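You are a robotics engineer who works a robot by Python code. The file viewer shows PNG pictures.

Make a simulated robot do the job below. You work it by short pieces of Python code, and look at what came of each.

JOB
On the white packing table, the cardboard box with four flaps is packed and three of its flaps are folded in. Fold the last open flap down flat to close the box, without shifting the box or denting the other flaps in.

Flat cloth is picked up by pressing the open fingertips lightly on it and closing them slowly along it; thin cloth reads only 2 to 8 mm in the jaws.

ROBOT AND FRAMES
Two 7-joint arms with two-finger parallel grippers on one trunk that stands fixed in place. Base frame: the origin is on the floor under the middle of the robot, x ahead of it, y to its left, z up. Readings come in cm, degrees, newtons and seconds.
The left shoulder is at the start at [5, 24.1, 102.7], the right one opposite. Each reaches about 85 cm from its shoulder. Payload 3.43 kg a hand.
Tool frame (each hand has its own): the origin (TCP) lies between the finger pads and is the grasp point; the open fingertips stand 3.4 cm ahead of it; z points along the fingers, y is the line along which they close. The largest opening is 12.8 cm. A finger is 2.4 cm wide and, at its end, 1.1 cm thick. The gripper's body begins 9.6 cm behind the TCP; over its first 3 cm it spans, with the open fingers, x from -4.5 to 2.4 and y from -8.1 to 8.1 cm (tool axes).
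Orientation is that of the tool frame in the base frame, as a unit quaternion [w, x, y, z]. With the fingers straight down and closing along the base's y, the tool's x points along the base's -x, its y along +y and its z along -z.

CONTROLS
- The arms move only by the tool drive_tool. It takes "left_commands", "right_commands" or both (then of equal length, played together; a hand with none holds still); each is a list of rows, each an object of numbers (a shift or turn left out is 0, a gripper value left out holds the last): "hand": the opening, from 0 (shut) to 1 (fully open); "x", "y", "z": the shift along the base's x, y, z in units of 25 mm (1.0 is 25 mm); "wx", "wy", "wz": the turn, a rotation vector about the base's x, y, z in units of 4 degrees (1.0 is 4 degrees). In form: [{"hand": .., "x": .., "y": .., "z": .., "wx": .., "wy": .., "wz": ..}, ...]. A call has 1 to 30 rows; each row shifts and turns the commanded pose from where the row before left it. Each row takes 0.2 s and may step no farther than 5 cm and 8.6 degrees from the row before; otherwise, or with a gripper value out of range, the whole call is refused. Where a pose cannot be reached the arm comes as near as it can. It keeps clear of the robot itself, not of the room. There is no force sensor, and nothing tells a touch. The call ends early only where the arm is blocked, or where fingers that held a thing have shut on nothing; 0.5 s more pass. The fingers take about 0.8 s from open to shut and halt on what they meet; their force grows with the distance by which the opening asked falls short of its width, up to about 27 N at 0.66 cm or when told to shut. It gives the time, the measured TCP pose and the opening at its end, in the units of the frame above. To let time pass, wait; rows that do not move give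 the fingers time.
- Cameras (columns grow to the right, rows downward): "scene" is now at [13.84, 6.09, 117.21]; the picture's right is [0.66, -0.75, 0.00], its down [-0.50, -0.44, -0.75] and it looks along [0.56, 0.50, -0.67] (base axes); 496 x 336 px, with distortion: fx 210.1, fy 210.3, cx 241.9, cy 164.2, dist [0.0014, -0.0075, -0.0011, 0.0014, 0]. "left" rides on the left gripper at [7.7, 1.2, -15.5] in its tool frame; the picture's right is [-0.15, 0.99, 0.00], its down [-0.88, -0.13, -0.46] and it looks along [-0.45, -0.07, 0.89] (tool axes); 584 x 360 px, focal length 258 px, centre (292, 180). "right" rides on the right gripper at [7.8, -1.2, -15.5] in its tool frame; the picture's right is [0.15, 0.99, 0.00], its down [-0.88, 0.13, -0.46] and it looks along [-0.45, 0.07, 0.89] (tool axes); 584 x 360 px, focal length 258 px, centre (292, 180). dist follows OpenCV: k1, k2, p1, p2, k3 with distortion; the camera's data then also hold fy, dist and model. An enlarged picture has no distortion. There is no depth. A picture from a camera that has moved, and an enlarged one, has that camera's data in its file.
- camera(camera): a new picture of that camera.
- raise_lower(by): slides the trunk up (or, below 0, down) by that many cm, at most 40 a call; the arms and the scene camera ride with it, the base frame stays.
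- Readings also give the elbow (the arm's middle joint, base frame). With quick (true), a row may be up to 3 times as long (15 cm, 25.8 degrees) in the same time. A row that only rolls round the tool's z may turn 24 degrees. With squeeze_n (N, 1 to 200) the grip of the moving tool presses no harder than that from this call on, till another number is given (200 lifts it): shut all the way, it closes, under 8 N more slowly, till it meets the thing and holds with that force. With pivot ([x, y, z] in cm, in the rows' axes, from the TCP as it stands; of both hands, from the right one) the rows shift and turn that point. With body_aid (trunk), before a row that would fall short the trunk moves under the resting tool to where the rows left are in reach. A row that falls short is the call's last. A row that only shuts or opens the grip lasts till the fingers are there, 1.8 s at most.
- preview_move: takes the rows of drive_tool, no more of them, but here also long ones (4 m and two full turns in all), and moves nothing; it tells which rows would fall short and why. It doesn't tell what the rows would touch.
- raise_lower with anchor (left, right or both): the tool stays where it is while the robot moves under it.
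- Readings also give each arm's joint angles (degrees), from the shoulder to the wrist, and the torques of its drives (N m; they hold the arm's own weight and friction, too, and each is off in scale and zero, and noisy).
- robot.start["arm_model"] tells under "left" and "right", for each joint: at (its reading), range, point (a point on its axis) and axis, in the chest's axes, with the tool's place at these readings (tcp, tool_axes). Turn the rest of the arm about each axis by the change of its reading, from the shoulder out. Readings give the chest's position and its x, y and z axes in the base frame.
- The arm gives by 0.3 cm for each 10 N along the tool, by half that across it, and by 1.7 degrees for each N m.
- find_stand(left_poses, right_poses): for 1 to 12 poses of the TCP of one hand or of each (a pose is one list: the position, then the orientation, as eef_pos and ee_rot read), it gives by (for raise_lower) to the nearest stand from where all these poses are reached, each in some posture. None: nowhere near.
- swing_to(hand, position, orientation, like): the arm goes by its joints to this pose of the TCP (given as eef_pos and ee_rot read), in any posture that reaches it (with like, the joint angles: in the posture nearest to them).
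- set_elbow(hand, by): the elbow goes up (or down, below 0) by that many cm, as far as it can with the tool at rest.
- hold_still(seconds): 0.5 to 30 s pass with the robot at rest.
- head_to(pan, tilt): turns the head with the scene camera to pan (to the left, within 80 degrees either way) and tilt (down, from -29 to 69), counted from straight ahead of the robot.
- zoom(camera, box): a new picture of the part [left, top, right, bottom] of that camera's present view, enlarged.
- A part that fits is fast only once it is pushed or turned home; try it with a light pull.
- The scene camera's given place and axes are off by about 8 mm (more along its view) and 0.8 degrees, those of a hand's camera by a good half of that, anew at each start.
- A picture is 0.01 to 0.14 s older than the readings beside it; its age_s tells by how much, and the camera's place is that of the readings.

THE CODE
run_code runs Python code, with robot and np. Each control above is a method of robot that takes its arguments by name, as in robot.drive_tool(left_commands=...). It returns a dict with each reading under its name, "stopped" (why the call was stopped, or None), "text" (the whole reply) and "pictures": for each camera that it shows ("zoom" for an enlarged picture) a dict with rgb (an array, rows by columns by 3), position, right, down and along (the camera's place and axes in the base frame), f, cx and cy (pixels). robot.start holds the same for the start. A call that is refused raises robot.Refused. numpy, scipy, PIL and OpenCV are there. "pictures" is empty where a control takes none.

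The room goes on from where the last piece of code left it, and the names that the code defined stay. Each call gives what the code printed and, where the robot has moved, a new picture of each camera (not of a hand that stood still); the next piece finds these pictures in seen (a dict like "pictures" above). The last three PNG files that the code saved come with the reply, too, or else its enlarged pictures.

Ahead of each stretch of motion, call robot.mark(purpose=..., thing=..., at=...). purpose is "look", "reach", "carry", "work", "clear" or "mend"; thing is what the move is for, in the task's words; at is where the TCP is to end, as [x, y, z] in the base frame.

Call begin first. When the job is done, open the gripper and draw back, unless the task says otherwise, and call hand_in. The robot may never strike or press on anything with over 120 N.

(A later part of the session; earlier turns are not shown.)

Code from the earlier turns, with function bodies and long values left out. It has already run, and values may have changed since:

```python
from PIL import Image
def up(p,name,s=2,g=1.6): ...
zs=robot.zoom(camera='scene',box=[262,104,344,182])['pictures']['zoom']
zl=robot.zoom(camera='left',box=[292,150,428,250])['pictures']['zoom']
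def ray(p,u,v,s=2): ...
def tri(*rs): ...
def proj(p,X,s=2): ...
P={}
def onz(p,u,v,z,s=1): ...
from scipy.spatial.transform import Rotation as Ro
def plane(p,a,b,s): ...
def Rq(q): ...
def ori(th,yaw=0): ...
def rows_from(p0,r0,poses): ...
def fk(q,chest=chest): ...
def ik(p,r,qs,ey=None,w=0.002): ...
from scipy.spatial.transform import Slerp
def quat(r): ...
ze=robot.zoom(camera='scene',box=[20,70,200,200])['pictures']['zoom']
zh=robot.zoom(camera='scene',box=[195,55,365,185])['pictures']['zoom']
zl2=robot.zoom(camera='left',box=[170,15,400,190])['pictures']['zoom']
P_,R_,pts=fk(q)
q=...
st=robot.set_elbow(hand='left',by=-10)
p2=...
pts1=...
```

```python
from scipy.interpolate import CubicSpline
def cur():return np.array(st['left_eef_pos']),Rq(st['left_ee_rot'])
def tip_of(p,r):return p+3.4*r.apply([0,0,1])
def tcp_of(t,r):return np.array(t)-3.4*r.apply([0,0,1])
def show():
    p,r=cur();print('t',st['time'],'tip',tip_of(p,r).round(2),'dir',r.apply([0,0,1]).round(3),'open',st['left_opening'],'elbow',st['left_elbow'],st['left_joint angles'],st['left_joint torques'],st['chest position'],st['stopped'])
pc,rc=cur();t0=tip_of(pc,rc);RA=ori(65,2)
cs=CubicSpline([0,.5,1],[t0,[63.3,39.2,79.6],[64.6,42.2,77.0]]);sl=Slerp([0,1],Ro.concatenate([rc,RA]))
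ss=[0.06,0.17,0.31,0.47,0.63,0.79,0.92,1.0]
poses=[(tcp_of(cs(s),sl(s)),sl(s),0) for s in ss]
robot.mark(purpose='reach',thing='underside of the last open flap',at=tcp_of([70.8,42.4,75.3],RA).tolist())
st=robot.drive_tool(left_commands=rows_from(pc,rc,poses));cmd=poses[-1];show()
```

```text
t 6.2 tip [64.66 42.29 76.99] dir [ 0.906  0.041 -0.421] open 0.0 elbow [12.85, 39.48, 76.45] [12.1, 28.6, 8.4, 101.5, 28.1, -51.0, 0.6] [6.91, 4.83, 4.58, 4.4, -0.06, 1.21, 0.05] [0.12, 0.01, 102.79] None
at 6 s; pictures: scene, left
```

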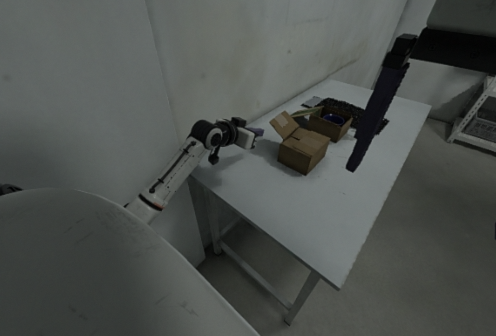

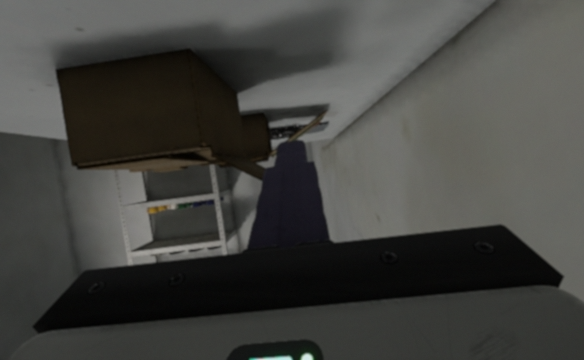

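```python
from PIL import ImageDraw
H=np.array([73.1,35.4,75.65]);Rb=Ro.from_euler('z',3.3,degrees=True)
def flap(u,r,phi,off=0):
    a=np.radians(phi);return H+Rb.apply([u,-r*np.cos(a)+off*np.sin(a),r*np.sin(a)+off*np.cos(a)])
fp=[]
for s in np.arange(0,10,.2):
    hy=1.1 if s<3.9 else 1.65;hx=1.1 if s<1 else 1.2
    for a in np.linspace(-1,1,9):
        for sg in (-1,1):fp+=[[a*hx,sg*hy,-s],[sg*hx,a*hy,-s]]
fp=np.array(fp)
def pushed(tip,r):
    L=Rb.inv().apply(np.array(tip)+r.apply(fp)-H);rr=np.hypot(L[:,1],L[:,2])
    m=(abs(L[:,0])<5.6)&(rr<7.75)
    if not m.any():return None
    ph=np.degrees(np.arctan2(L[:,2],-L[:,1]));ph=np.where(ph<-90,ph+360,ph)-np.degrees(.15/rr)
    i=np.argmin(np.where(m,ph,999));return round(ph[i],1),round(rr[i],1),round(L[i,0],1)
def over(p,Xs,name,flip=True):
    up(p,name);im=Image.open(name);d=ImageDraw.Draw(im)
    for X in Xs:
        u,v=proj(p,X);d.ellipse([u-3,v-3,u+3,v+3],outline='red')
    (im.rotate(180) if flip else im).save(name)
box=[[65.66,23.58,67.12],[65.49,35.07,67.16],[65.77,23.56,75.07],[65.55,35.06,74.8],[79.83,23.54,75.09]]
z3=robot.zoom(camera='left',box=[45,35,335,215])['pictures']['zoom']
pc,rc=cur();t0=tip_of(pc,rc)
over(z3,box+[flap(u,r,146) for u in(-5.6,5.6) for r in(0,7.75)]+[t0+rc.apply([1.1,sg*hy,-s]) for sg in(-1,1) for hy,s in((1.1,0),(1.65,4))],'o.png')
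def polar(u,r,a):return flap(u,r,a)
way=[(-6.5,7.0,174,65),(-4.5,7.0,180,65),(-2.8,7.0,181,65),(-2.2,7.0,172,65),(-2,7,160,65),(-1.8,7,148,65),(-1.6,7,136,65),(-1.4,7,124,65),(-1.2,7,112,64),(-1,7,100,63),(-.8,7,88,62),(-.6,6.8,76,60),(-.4,6.6,64,58),(-.2,6.3,52,56),(0,6.0,40,54),(0.2,5.8,30,52),(0.4,5.6,22,50),(0.4,5.5,16,50),(0.4,5.5,10,50)]
for u,r,a,th in way:
    t=polar(u,r,a);print(u,r,a,th,t.round(1),pushed(t,ori(th,2)))
```

```text
-6.5 7.0 174 65 [66.2 42.  76.4] None
-4.5 7.0 180 65 [68.2 42.1 75.6] (np.float64(162.0), np.float64(6.2), np.float64(-5.5))
-2.8 7.0 181 65 [69.9 42.2 75.5] (np.float64(156.0), np.float64(6.5), np.float64(-5.6))
-2.2 7.0 172 65 [70.5 42.2 76.6] (np.float64(143.1), np.float64(6.6), np.float64(-5.5))
-2 7 160 65 [70.7 41.9 78. ] (np.float64(132.0), np.float64(7.3), np.float64(-5.5))
-1.8 7 148 65 [71.  41.2 79.4] (np.float64(123.3), np.float64(7.7), np.float64(-5.4))
-1.6 7 136 65 [71.2 40.3 80.5] (np.float64(115.5), np.float64(7.7), np.float64(-5.3))
-1.4 7 124 65 [71.5 39.2 81.5] (np.float64(106.7), np.float64(7.7), np.float64(-5.4))
-1.2 7 112 64 [71.8 37.9 82.1] (np.float64(96.9), np.float64(7.7), np.float64(-5.6))
-1 7 100 63 [72.  36.6 82.5] (np.float64(86.3), np.float64(7.6), np.float64(-5.1))
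-0.8 7 88 62 [72.3 35.1 82.6] (np.float64(76.1), np.float64(6.2), np.float64(-1.3))
-0.6 6.8 76 60 [72.6 33.7 82.2] (np.float64(62.8), np.float64(6.3), np.float64(-1.2))
-0.4 6.6 64 58 [72.9 32.5 81.6] (np.float64(50.1), np.float64(6.4), np.float64(-1.0))
-0.2 6.3 52 56 [73.1 31.5 80.6] (np.float64(37.9), np.float64(6.4), np.float64(-0.8))
0 6.0 40 54 [73.4 30.8 79.5] (np.float64(26.2), np.float64(6.4), np.float64(-0.7))
0.2 5.8 30 52 [73.6 30.4 78.6] (np.float64(17.1), np.float64(6.4), np.float64(-0.5))
0.4 5.6 22 50 [73.8 30.2 77.7] (np.float64(10.0), np.float64(6.4), np.float64(-0.3))
0.4 5.5 16 50 [73.8 30.1 77.2] (np.float64(4.7), np.float64(6.4), np.float64(-0.3))
0.4 5.5 10 50 [73.8 30.  76.6] (np.float64(-0.5), np.float64(4.3), np.float64(-0.3))
at 6 s; pictures: o.png
```

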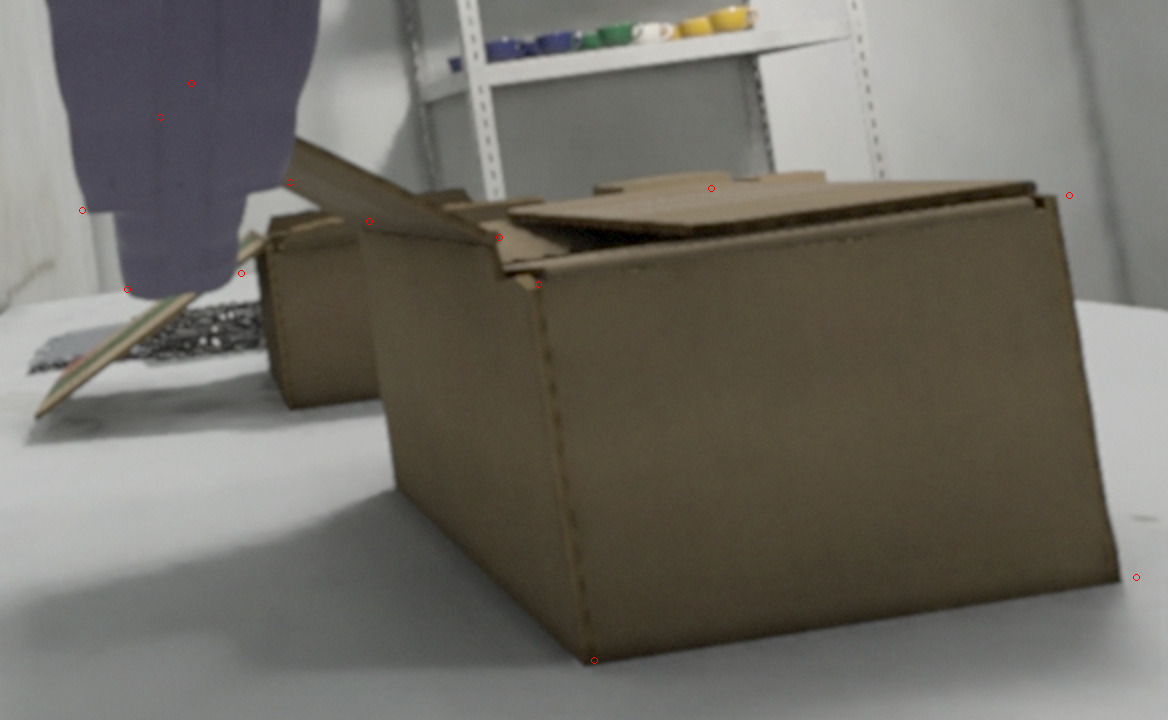

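```python
def run(way,yaw=2):
    global st,cmd
    poses=[(tcp_of(polar(u,r,a),ori(th,yaw)),ori(th,yaw),None) for u,r,a,th in way]
    st=robot.drive_tool(left_commands=rows_from(cmd[0],cmd[1],poses));cmd=poses[-1]
    if st['stopped']:cmd=(*cur(),None)
    show()
way=[(-7.4,6.8,171,65),(-5.9,6.8,174,65),(-4.4,6.8,176,65),(-3.4,6.7,175,65),(-3.0,6.7,170,65),(-3,6.6,164,65),(-3,6.55,157,65),(-3,6.5,149,65),(-3,6.45,141,65),(-3,6.4,133,65),(-3,6.4,125,65),(-3,6.4,119,65)]
print([pushed(polar(u,r,a),ori(th,2)) for u,r,a,th in way])
robot.mark(purpose='work',thing='fold the last open flap over',at=tcp_of(polar(0.4,5.5,12),ori(50,2)).tolist())
run(way)
zs2=robot.zoom(camera='scene',box=[262,104,344,182])['pictures']['zoom'];over(zs2,[P[k] for k in ('bot near right','bot near left','top near right','top near left','top far right')],'s2.png',False)
z4=robot.zoom(camera='left',box=[60,0,360,200])['pictures']['zoom'];over(z4,box+[flap(u,r,104) for u in(-5.6,5.6) for r in(0,7.75)],'o.png')
```

```text
[None, (np.float64(161.7), np.float64(5.9), np.float64(-5.5)), (np.float64(156.5), np.float64(6.2), np.float64(-5.5)), (np.float64(151.7), np.float64(6.3), np.float64(-5.5)), (np.float64(145.1), np.float64(6.7), np.float64(-5.6)), (np.float64(139.4), np.float64(6.9), np.float64(-5.6)), (np.float64(133.2), np.float64(7.1), np.float64(-5.6)), (np.float64(126.5), np.float64(7.4), np.float64(-5.6)), (np.float64(120.0), np.float64(7.7), np.float64(-5.6)), (np.float64(114.4), np.float64(7.7), np.float64(-5.1)), (np.float64(108.6), np.float64(7.7), np.float64(-4.5)), (np.float64(104.1), np.float64(7.7), np.float64(-4.1))]
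t 9.1 tip [70.13 38.24 81.25] dir [ 0.906  0.041 -0.421] open 0.0 elbow [19.03, 37.12, 78.26] [26.1, 24.5, 1.3, 95.9, 20.9, -56.9, 4.0] [7.96, 3.18, 4.08, 4.86, -0.12, 0.96, 0.11] [0.12, 0.01, 102.79] None
at 9 s; pictures: scene, left, s2.png, o.png
```

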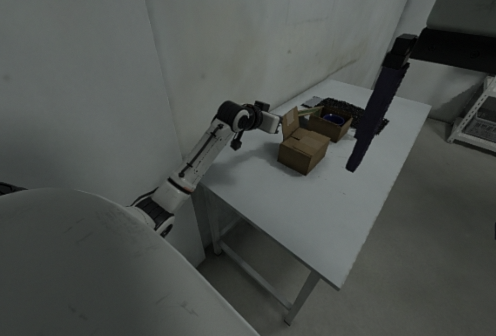

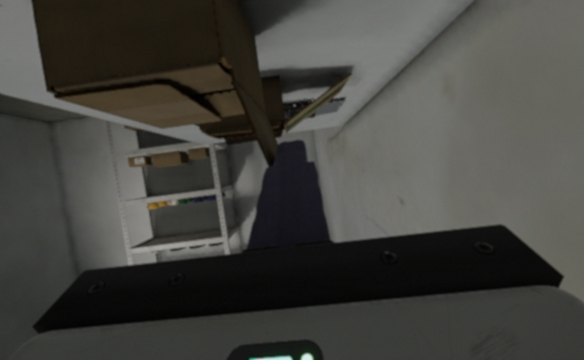

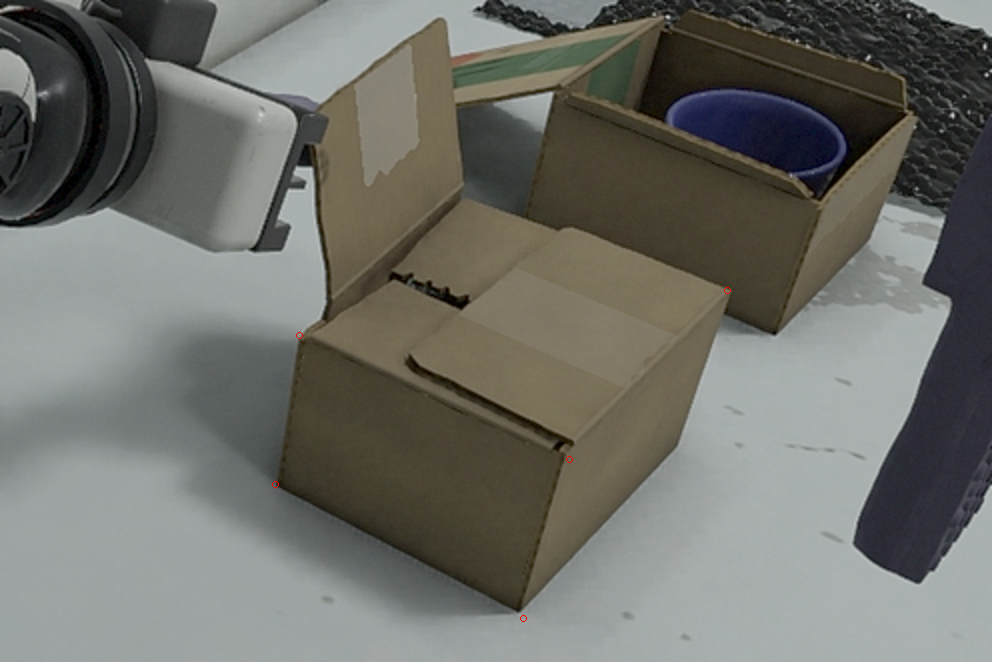

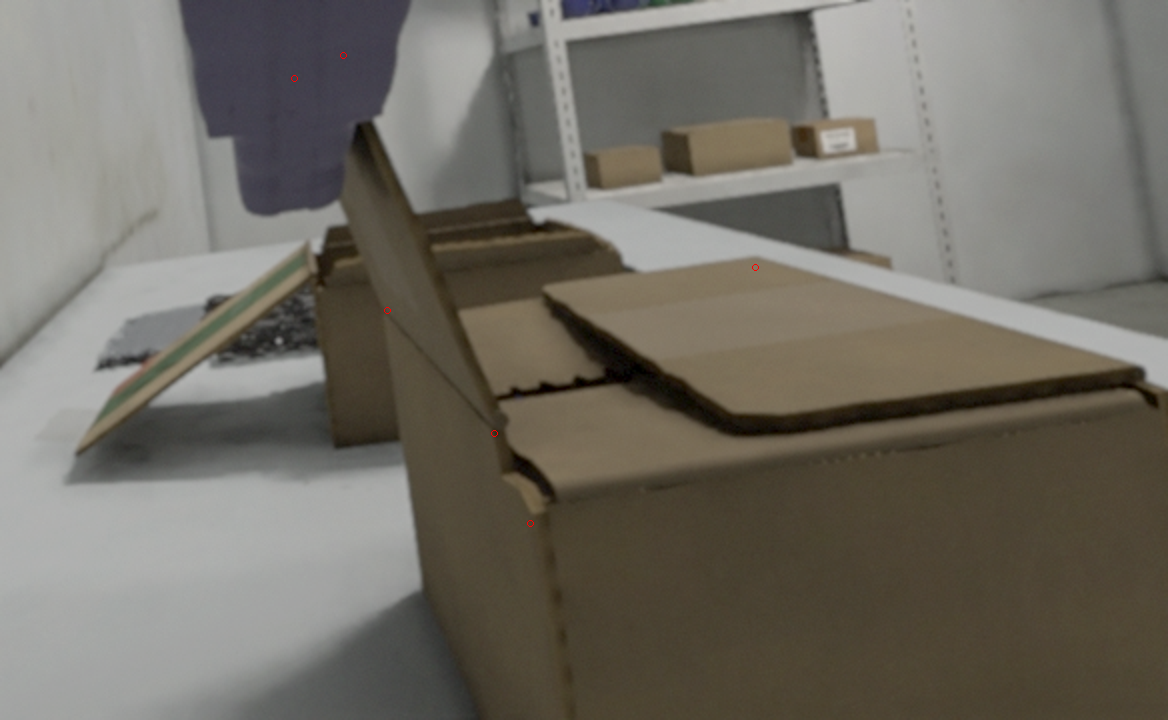

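```python
way=[(-2.9,6.5,113,65),(-2.7,6.6,105,64),(-2.4,6.75,96,63),(-2.1,6.8,87,62),(-1.8,6.7,78,60.5),(-1.4,6.55,69,59),(-1.0,6.35,60,57.5),(-.6,6.15,51,56),(-.2,5.95,43,54.5),(0.1,5.8,35,53),(0.3,5.65,29,51.5),(0.4,5.55,24,50)]
print([pushed(polar(u,r,a),ori(th,2)) for u,r,a,th in way])
run(way)
zs2=robot.zoom(camera='scene',box=[262,104,344,182])['pictures']['zoom'];up(zs2,'s2.png')
z5=robot.zoom(camera='left',box=[150,10,430,190])['pictures']['zoom'];over(z5,box+[flap(u,r,12) for u in(-5.6,5.6) for r in(0,7.75)],'o.png')
```

```text
[(np.float64(99.7), np.float64(7.7), np.float64(-3.5)), (np.float64(93.4), np.float64(7.7), np.float64(-3.0)), (np.float64(84.7), np.float64(5.7), np.float64(-2.9)), (np.float64(74.6), np.float64(6.0), np.float64(-2.6)), (np.float64(64.7), np.float64(6.1), np.float64(-2.4)), (np.float64(55.0), np.float64(6.2), np.float64(-2.0)), (np.float64(45.6), np.float64(6.2), np.float64(-1.6)), (np.float64(36.6), np.float64(6.3), np.float64(-1.2)), (np.float64(28.8), np.float64(6.3), np.float64(-0.9)), (np.float64(21.4), np.float64(6.3), np.float64(-0.6)), (np.float64(16.0), np.float64(6.3), np.float64(-0.4)), (np.float64(11.6), np.float64(6.3), np.float64(-0.3))]
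t 11.7 tip [73.89 30.3  77.97] dir [ 0.768  0.034 -0.64 ] open 0.0 elbow [26.3, 32.22, 81.81] [41.7, 15.5, -9.1, 80.8, 12.7, -70.6, 8.4] [10.41, 1.41, 3.62, 4.8, -0.1, 0.82, 0.06] [0.12, 0.0, 102.79] None
at 12 s; pictures: scene, left, s2.png, o.png
```

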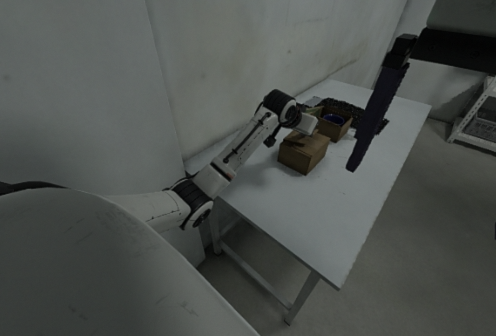

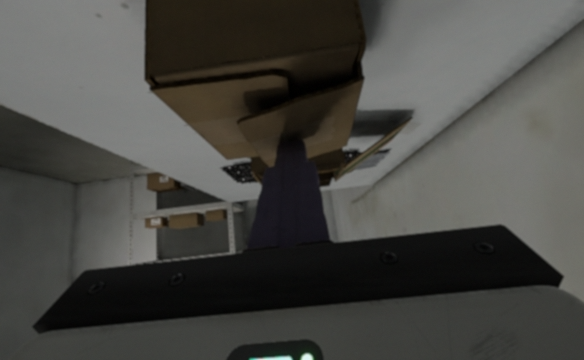

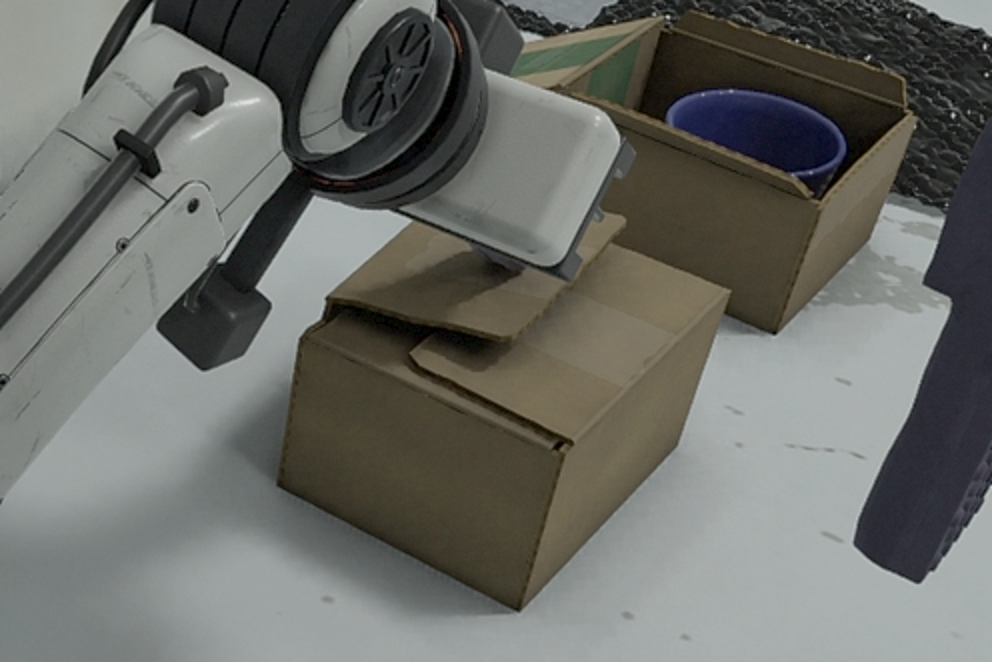

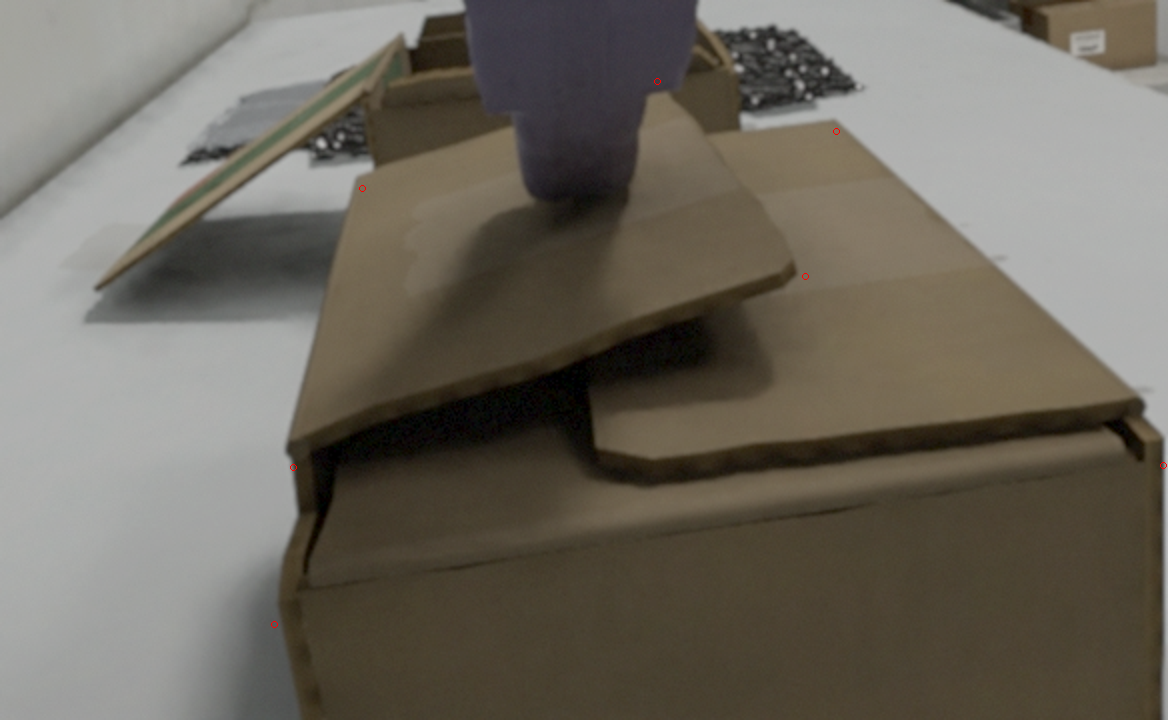

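```python
def rr(p,x,y):return ray(p,1167-x,719-y)
for k,a,b in [('flap tip near',(512,336),(783,272)),('flap tip far',(626,217),(668,94)),('hinge near',(329,298),(290,441)),('Rflap near corner',(410,354),(597,451)),('Rflap hinge near',(572,439),(1141,398)),('R far',(729,289),(834,120))]:
    x,e=tri(ray(zs2,*a),rr(z5,*b));print(k,x.round(2),np.round(e,2))
print(tri(ray(zl,452,250),rr(z5,597,451)),tri(ray(zl,623,258),rr(z5,290,441)))
```

```text
flap tip near [68.74 27.6  76.86] [0.09 0.09]
flap tip far [78.83 27.97 77.04] [0.07 0.07]
hinge near [67.56 34.99 75.87] [0.15 0.15]
Rflap near corner [67.06 30.77 75.39] [0.11 0.11]
Rflap hinge near [66.33 23.46 75.53] [0.11 0.11]
R far [79.87 23.46 75.23] [0.14 0.14]
(array([66.54385932, 30.80790191, 75.88661072]), [0.019135676190711663, 0.019135676190728666]) (array([67.15091185, 34.90282987, 76.27794163]), [0.02447329358184681, 0.02447329358183335])
at 12 s; pictures: none, as the robot has not moved
```

```python
def go(tips,r=None,hands=None):
    global st,cmd
    r=r or cmd[1]
    poses=[(tcp_of(t,r),r,None if hands is None else hands[i]) for i,t in enumerate(tips)]
    st=robot.drive_tool(left_commands=rows_from(cmd[0],cmd[1],poses));cmd=poses[-1]
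    if st['stopped']:cmd=(*cur(),None)
    show()
tc=tip_of(cmd[0],cmd[1]);print(tc)
robot.mark(purpose='work',thing='press the last flap down flat',at=tcp_of(tc+[0,-.15,-1.15],cmd[1]).tolist())
go([tc+[0,-.07,-.4],tc+[0,-.12,-.75],tc+[0,-.15,-1.0],tc+[0,-.15,-1.15]])
def look():
    global zs2,z5
    zs2=robot.zoom(camera='scene',box=[262,104,344,182])['pictures']['zoom'];up(zs2,'s2.png')
    z5=robot.zoom(camera='left',box=[150,10,430,190])['pictures']['zoom'];over(z5,[],'o.png')
look()
```

```text
[73.79119655 30.3612556  77.90738837]
t 12.8 tip [73.8  30.35 76.97] dir [ 0.769  0.034 -0.639] open 0.0 elbow [25.98, 31.87, 81.14] [40.7, 15.3, -9.2, 80.3, 12.4, -69.0, 8.5] [9.23, 0.73, 3.28, 4.3, -0.22, 0.66, 0.08] [0.11, 0.01, 102.79] None
at 13 s; pictures: scene, left, s2.png, o.png
```

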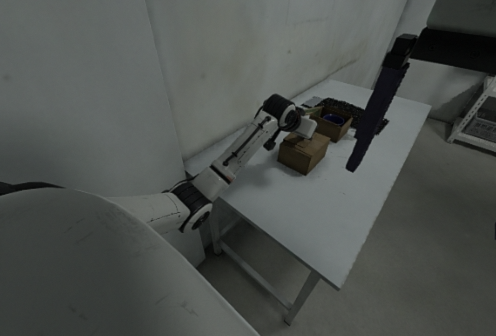

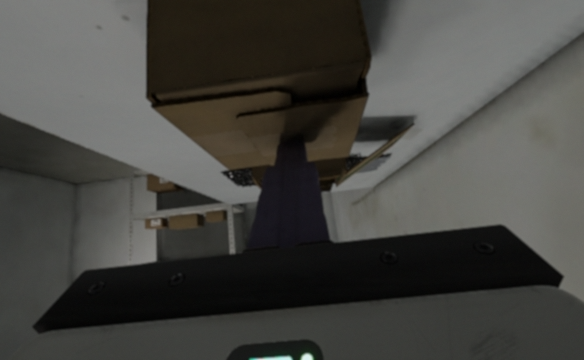

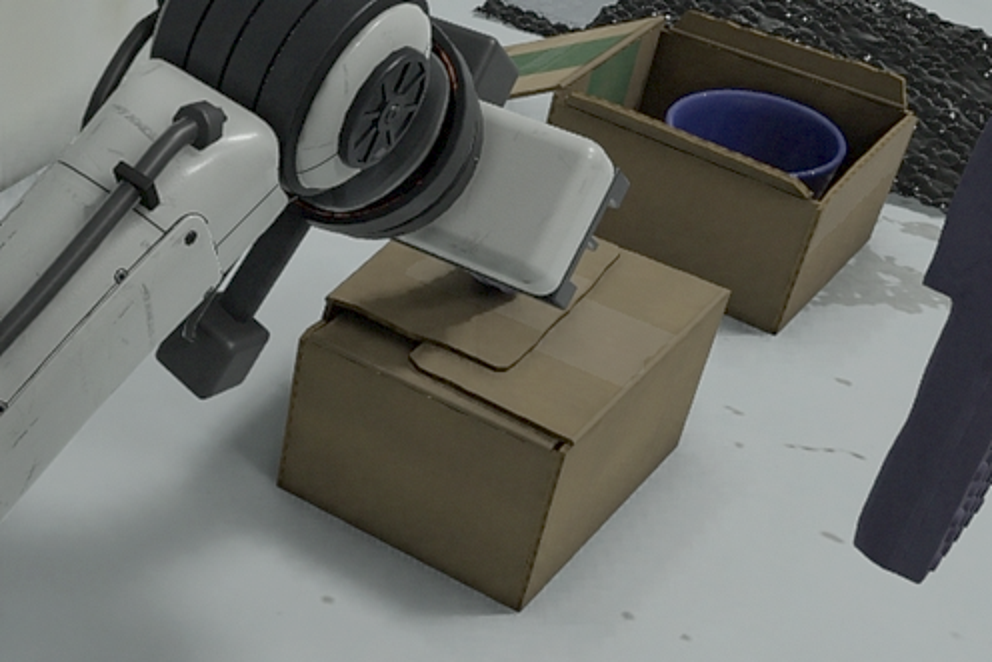

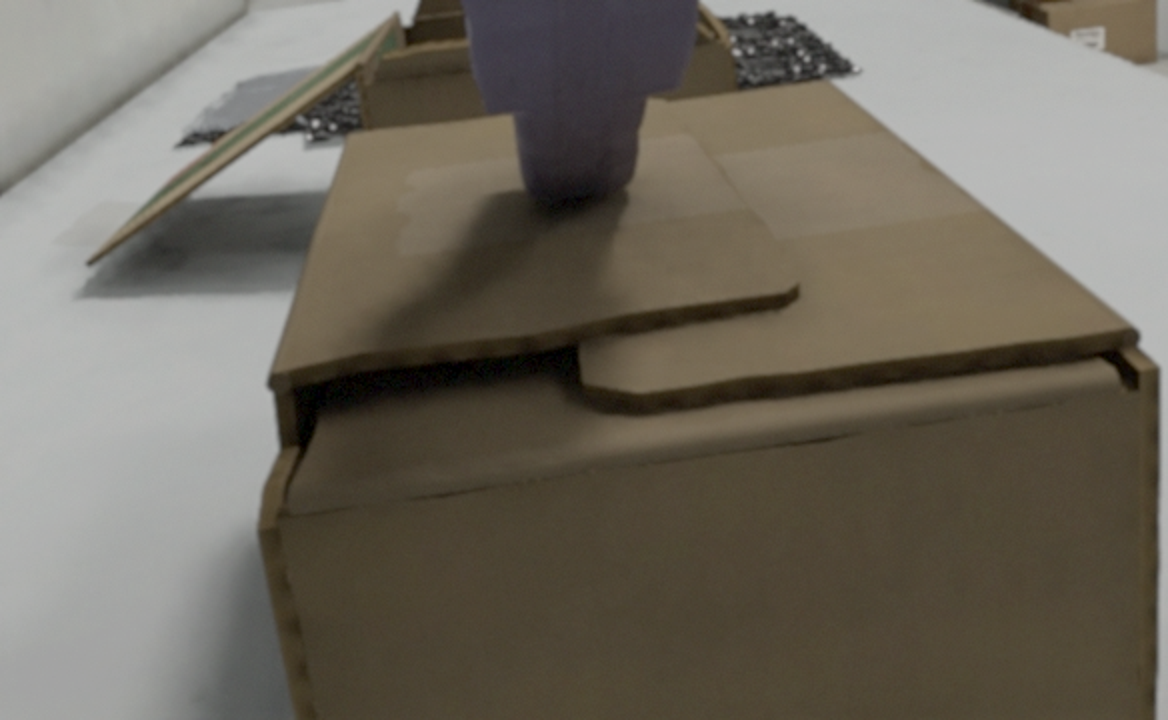

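```python
zs_pressed=zs2
tc=tip_of(cmd[0],cmd[1])
robot.mark(purpose='clear',thing='the closed flap of the box',at=tcp_of(tc+[-10,0,12],cmd[1]).tolist())
go([tc+[0,0,.4],tc+[-.1,0,1.2],tc+[-.5,0,2.3],tc+[-1.2,0,3.4]])
look()
```

```text
t 13.9 tip [72.66 30.28 80.17] dir [ 0.768  0.033 -0.64 ] open 0.0 elbow [26.29, 32.46, 81.67] [42.0, 16.1, -8.7, 85.3, 13.1, -75.2, 9.0] [10.86, 1.4, 3.44, 4.02, -0.14, 0.87, 0.04] [0.12, 0.01, 102.79] None
at 14 s; pictures: scene, left, s2.png, o.png
```

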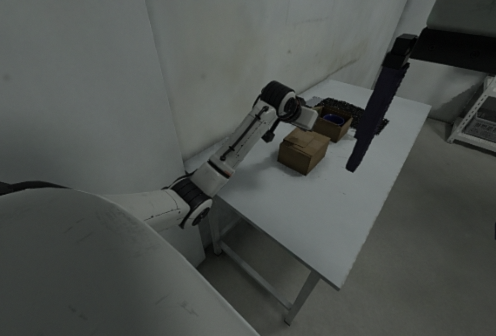

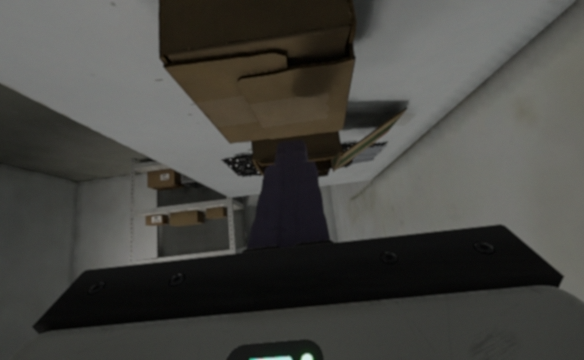

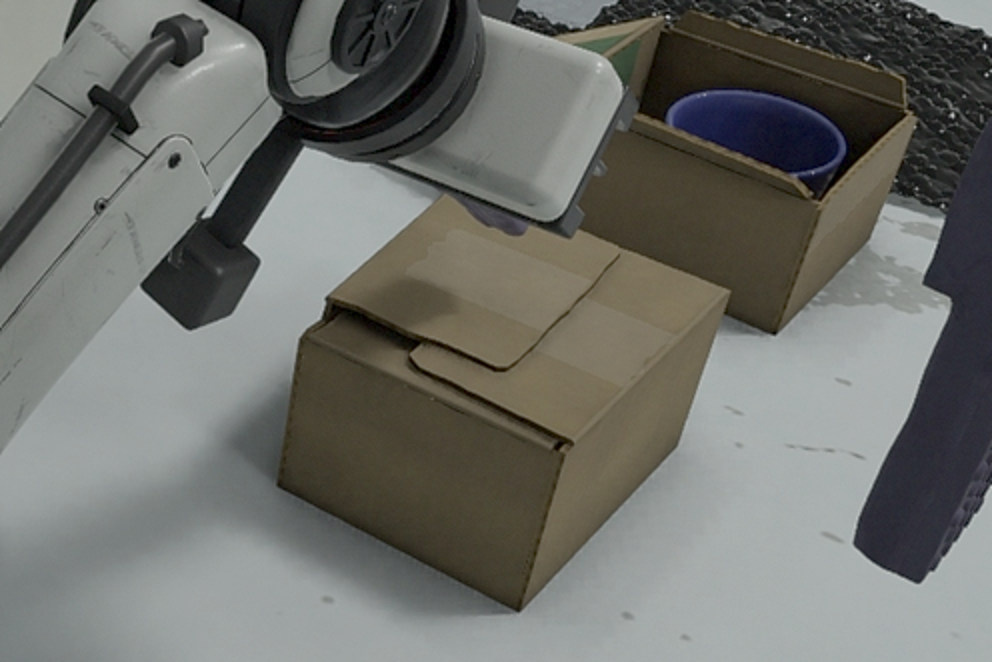

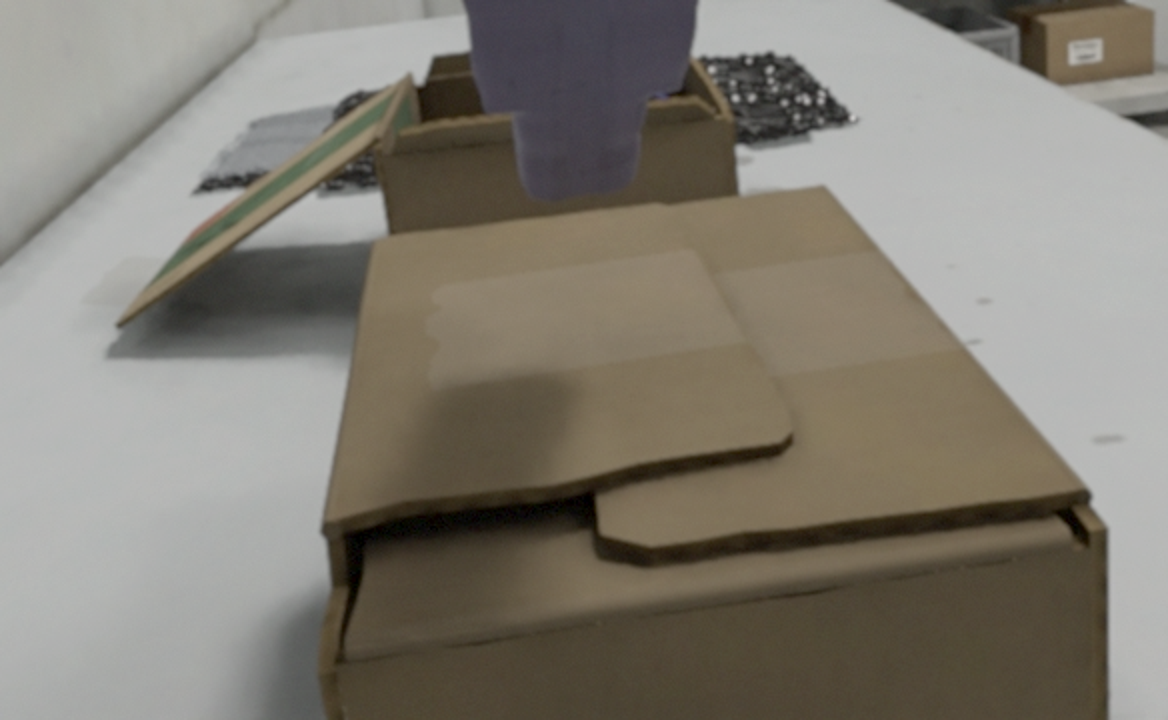

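```python
tc=tip_of(cmd[0],cmd[1]);te=np.array([63.5,29,88.5]);sl=Slerp([0,1],Ro.concatenate([cmd[1],ori(56,2)]))
ss=[.08,.22,.4,.6,.78,.92,1]
poses=[(tcp_of(tc+(te-tc)*s,sl(s)),sl(s),1) for s in ss]
q=np.array(st['left_joint angles'])
for p,r,_ in poses:q=ik(p,r,q)
print(q.round(),fk(q)[2][3].round(1));assert fk(q)[2][3][1]<42
robot.mark(purpose='clear',thing='the closed cardboard box',at=poses[-1][0].tolist())
st=robot.drive_tool(left_commands=rows_from(cmd[0],cmd[1],poses));cmd=poses[-1];show()
zs2=robot.zoom(camera='scene',box=[262,104,344,182])['pictures']['zoom'];up(zs2,'s2.png')
z6=robot.zoom(camera='left',box=[190,0,400,140])['pictures']['zoom'];over(z6,[],'o.png')
```

```text
[ 35.  19.  -5. 115.  14. -92.  13.] [23.6 34.1 79.9]
t 15.7 tip [63.58 29.07 88.51] dir [ 0.831  0.035 -0.555] open 12.78 elbow [23.7, 34.35, 80.03] [35.1, 19.0, -5.2, 114.5, 13.7, -91.2, 13.5] [8.67, 1.67, 3.62, 2.86, -0.23, 0.82, 0.04] [0.11, 0.01, 102.79] None
at 16 s; pictures: scene, left, s2.png, o.png
```

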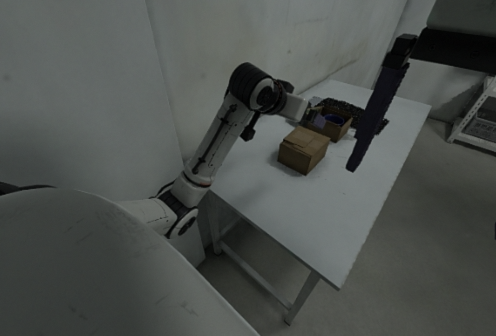

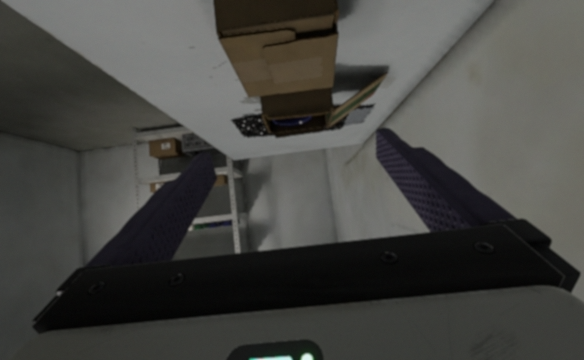

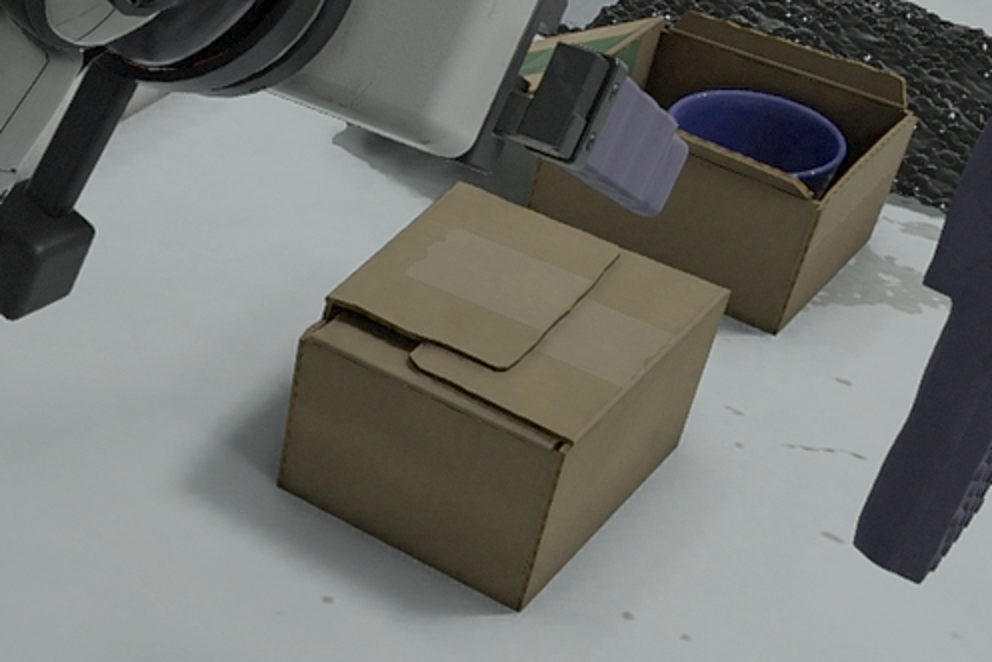

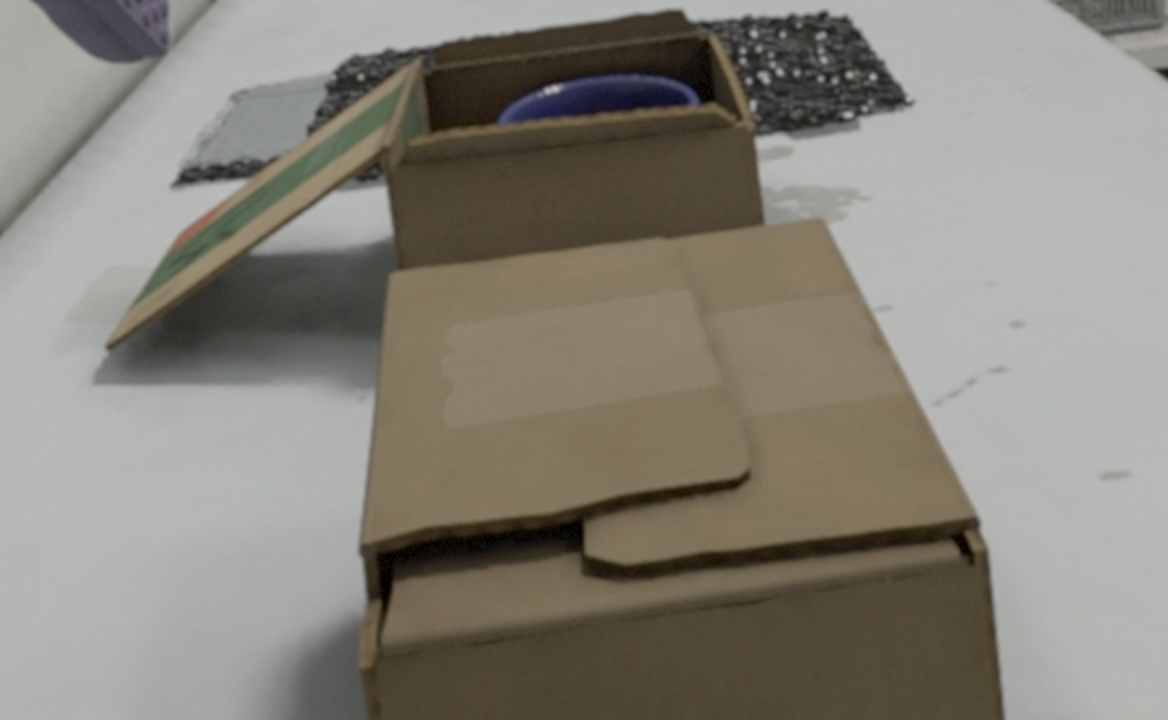

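Request:
hand_in()

```text
Handed in.
```

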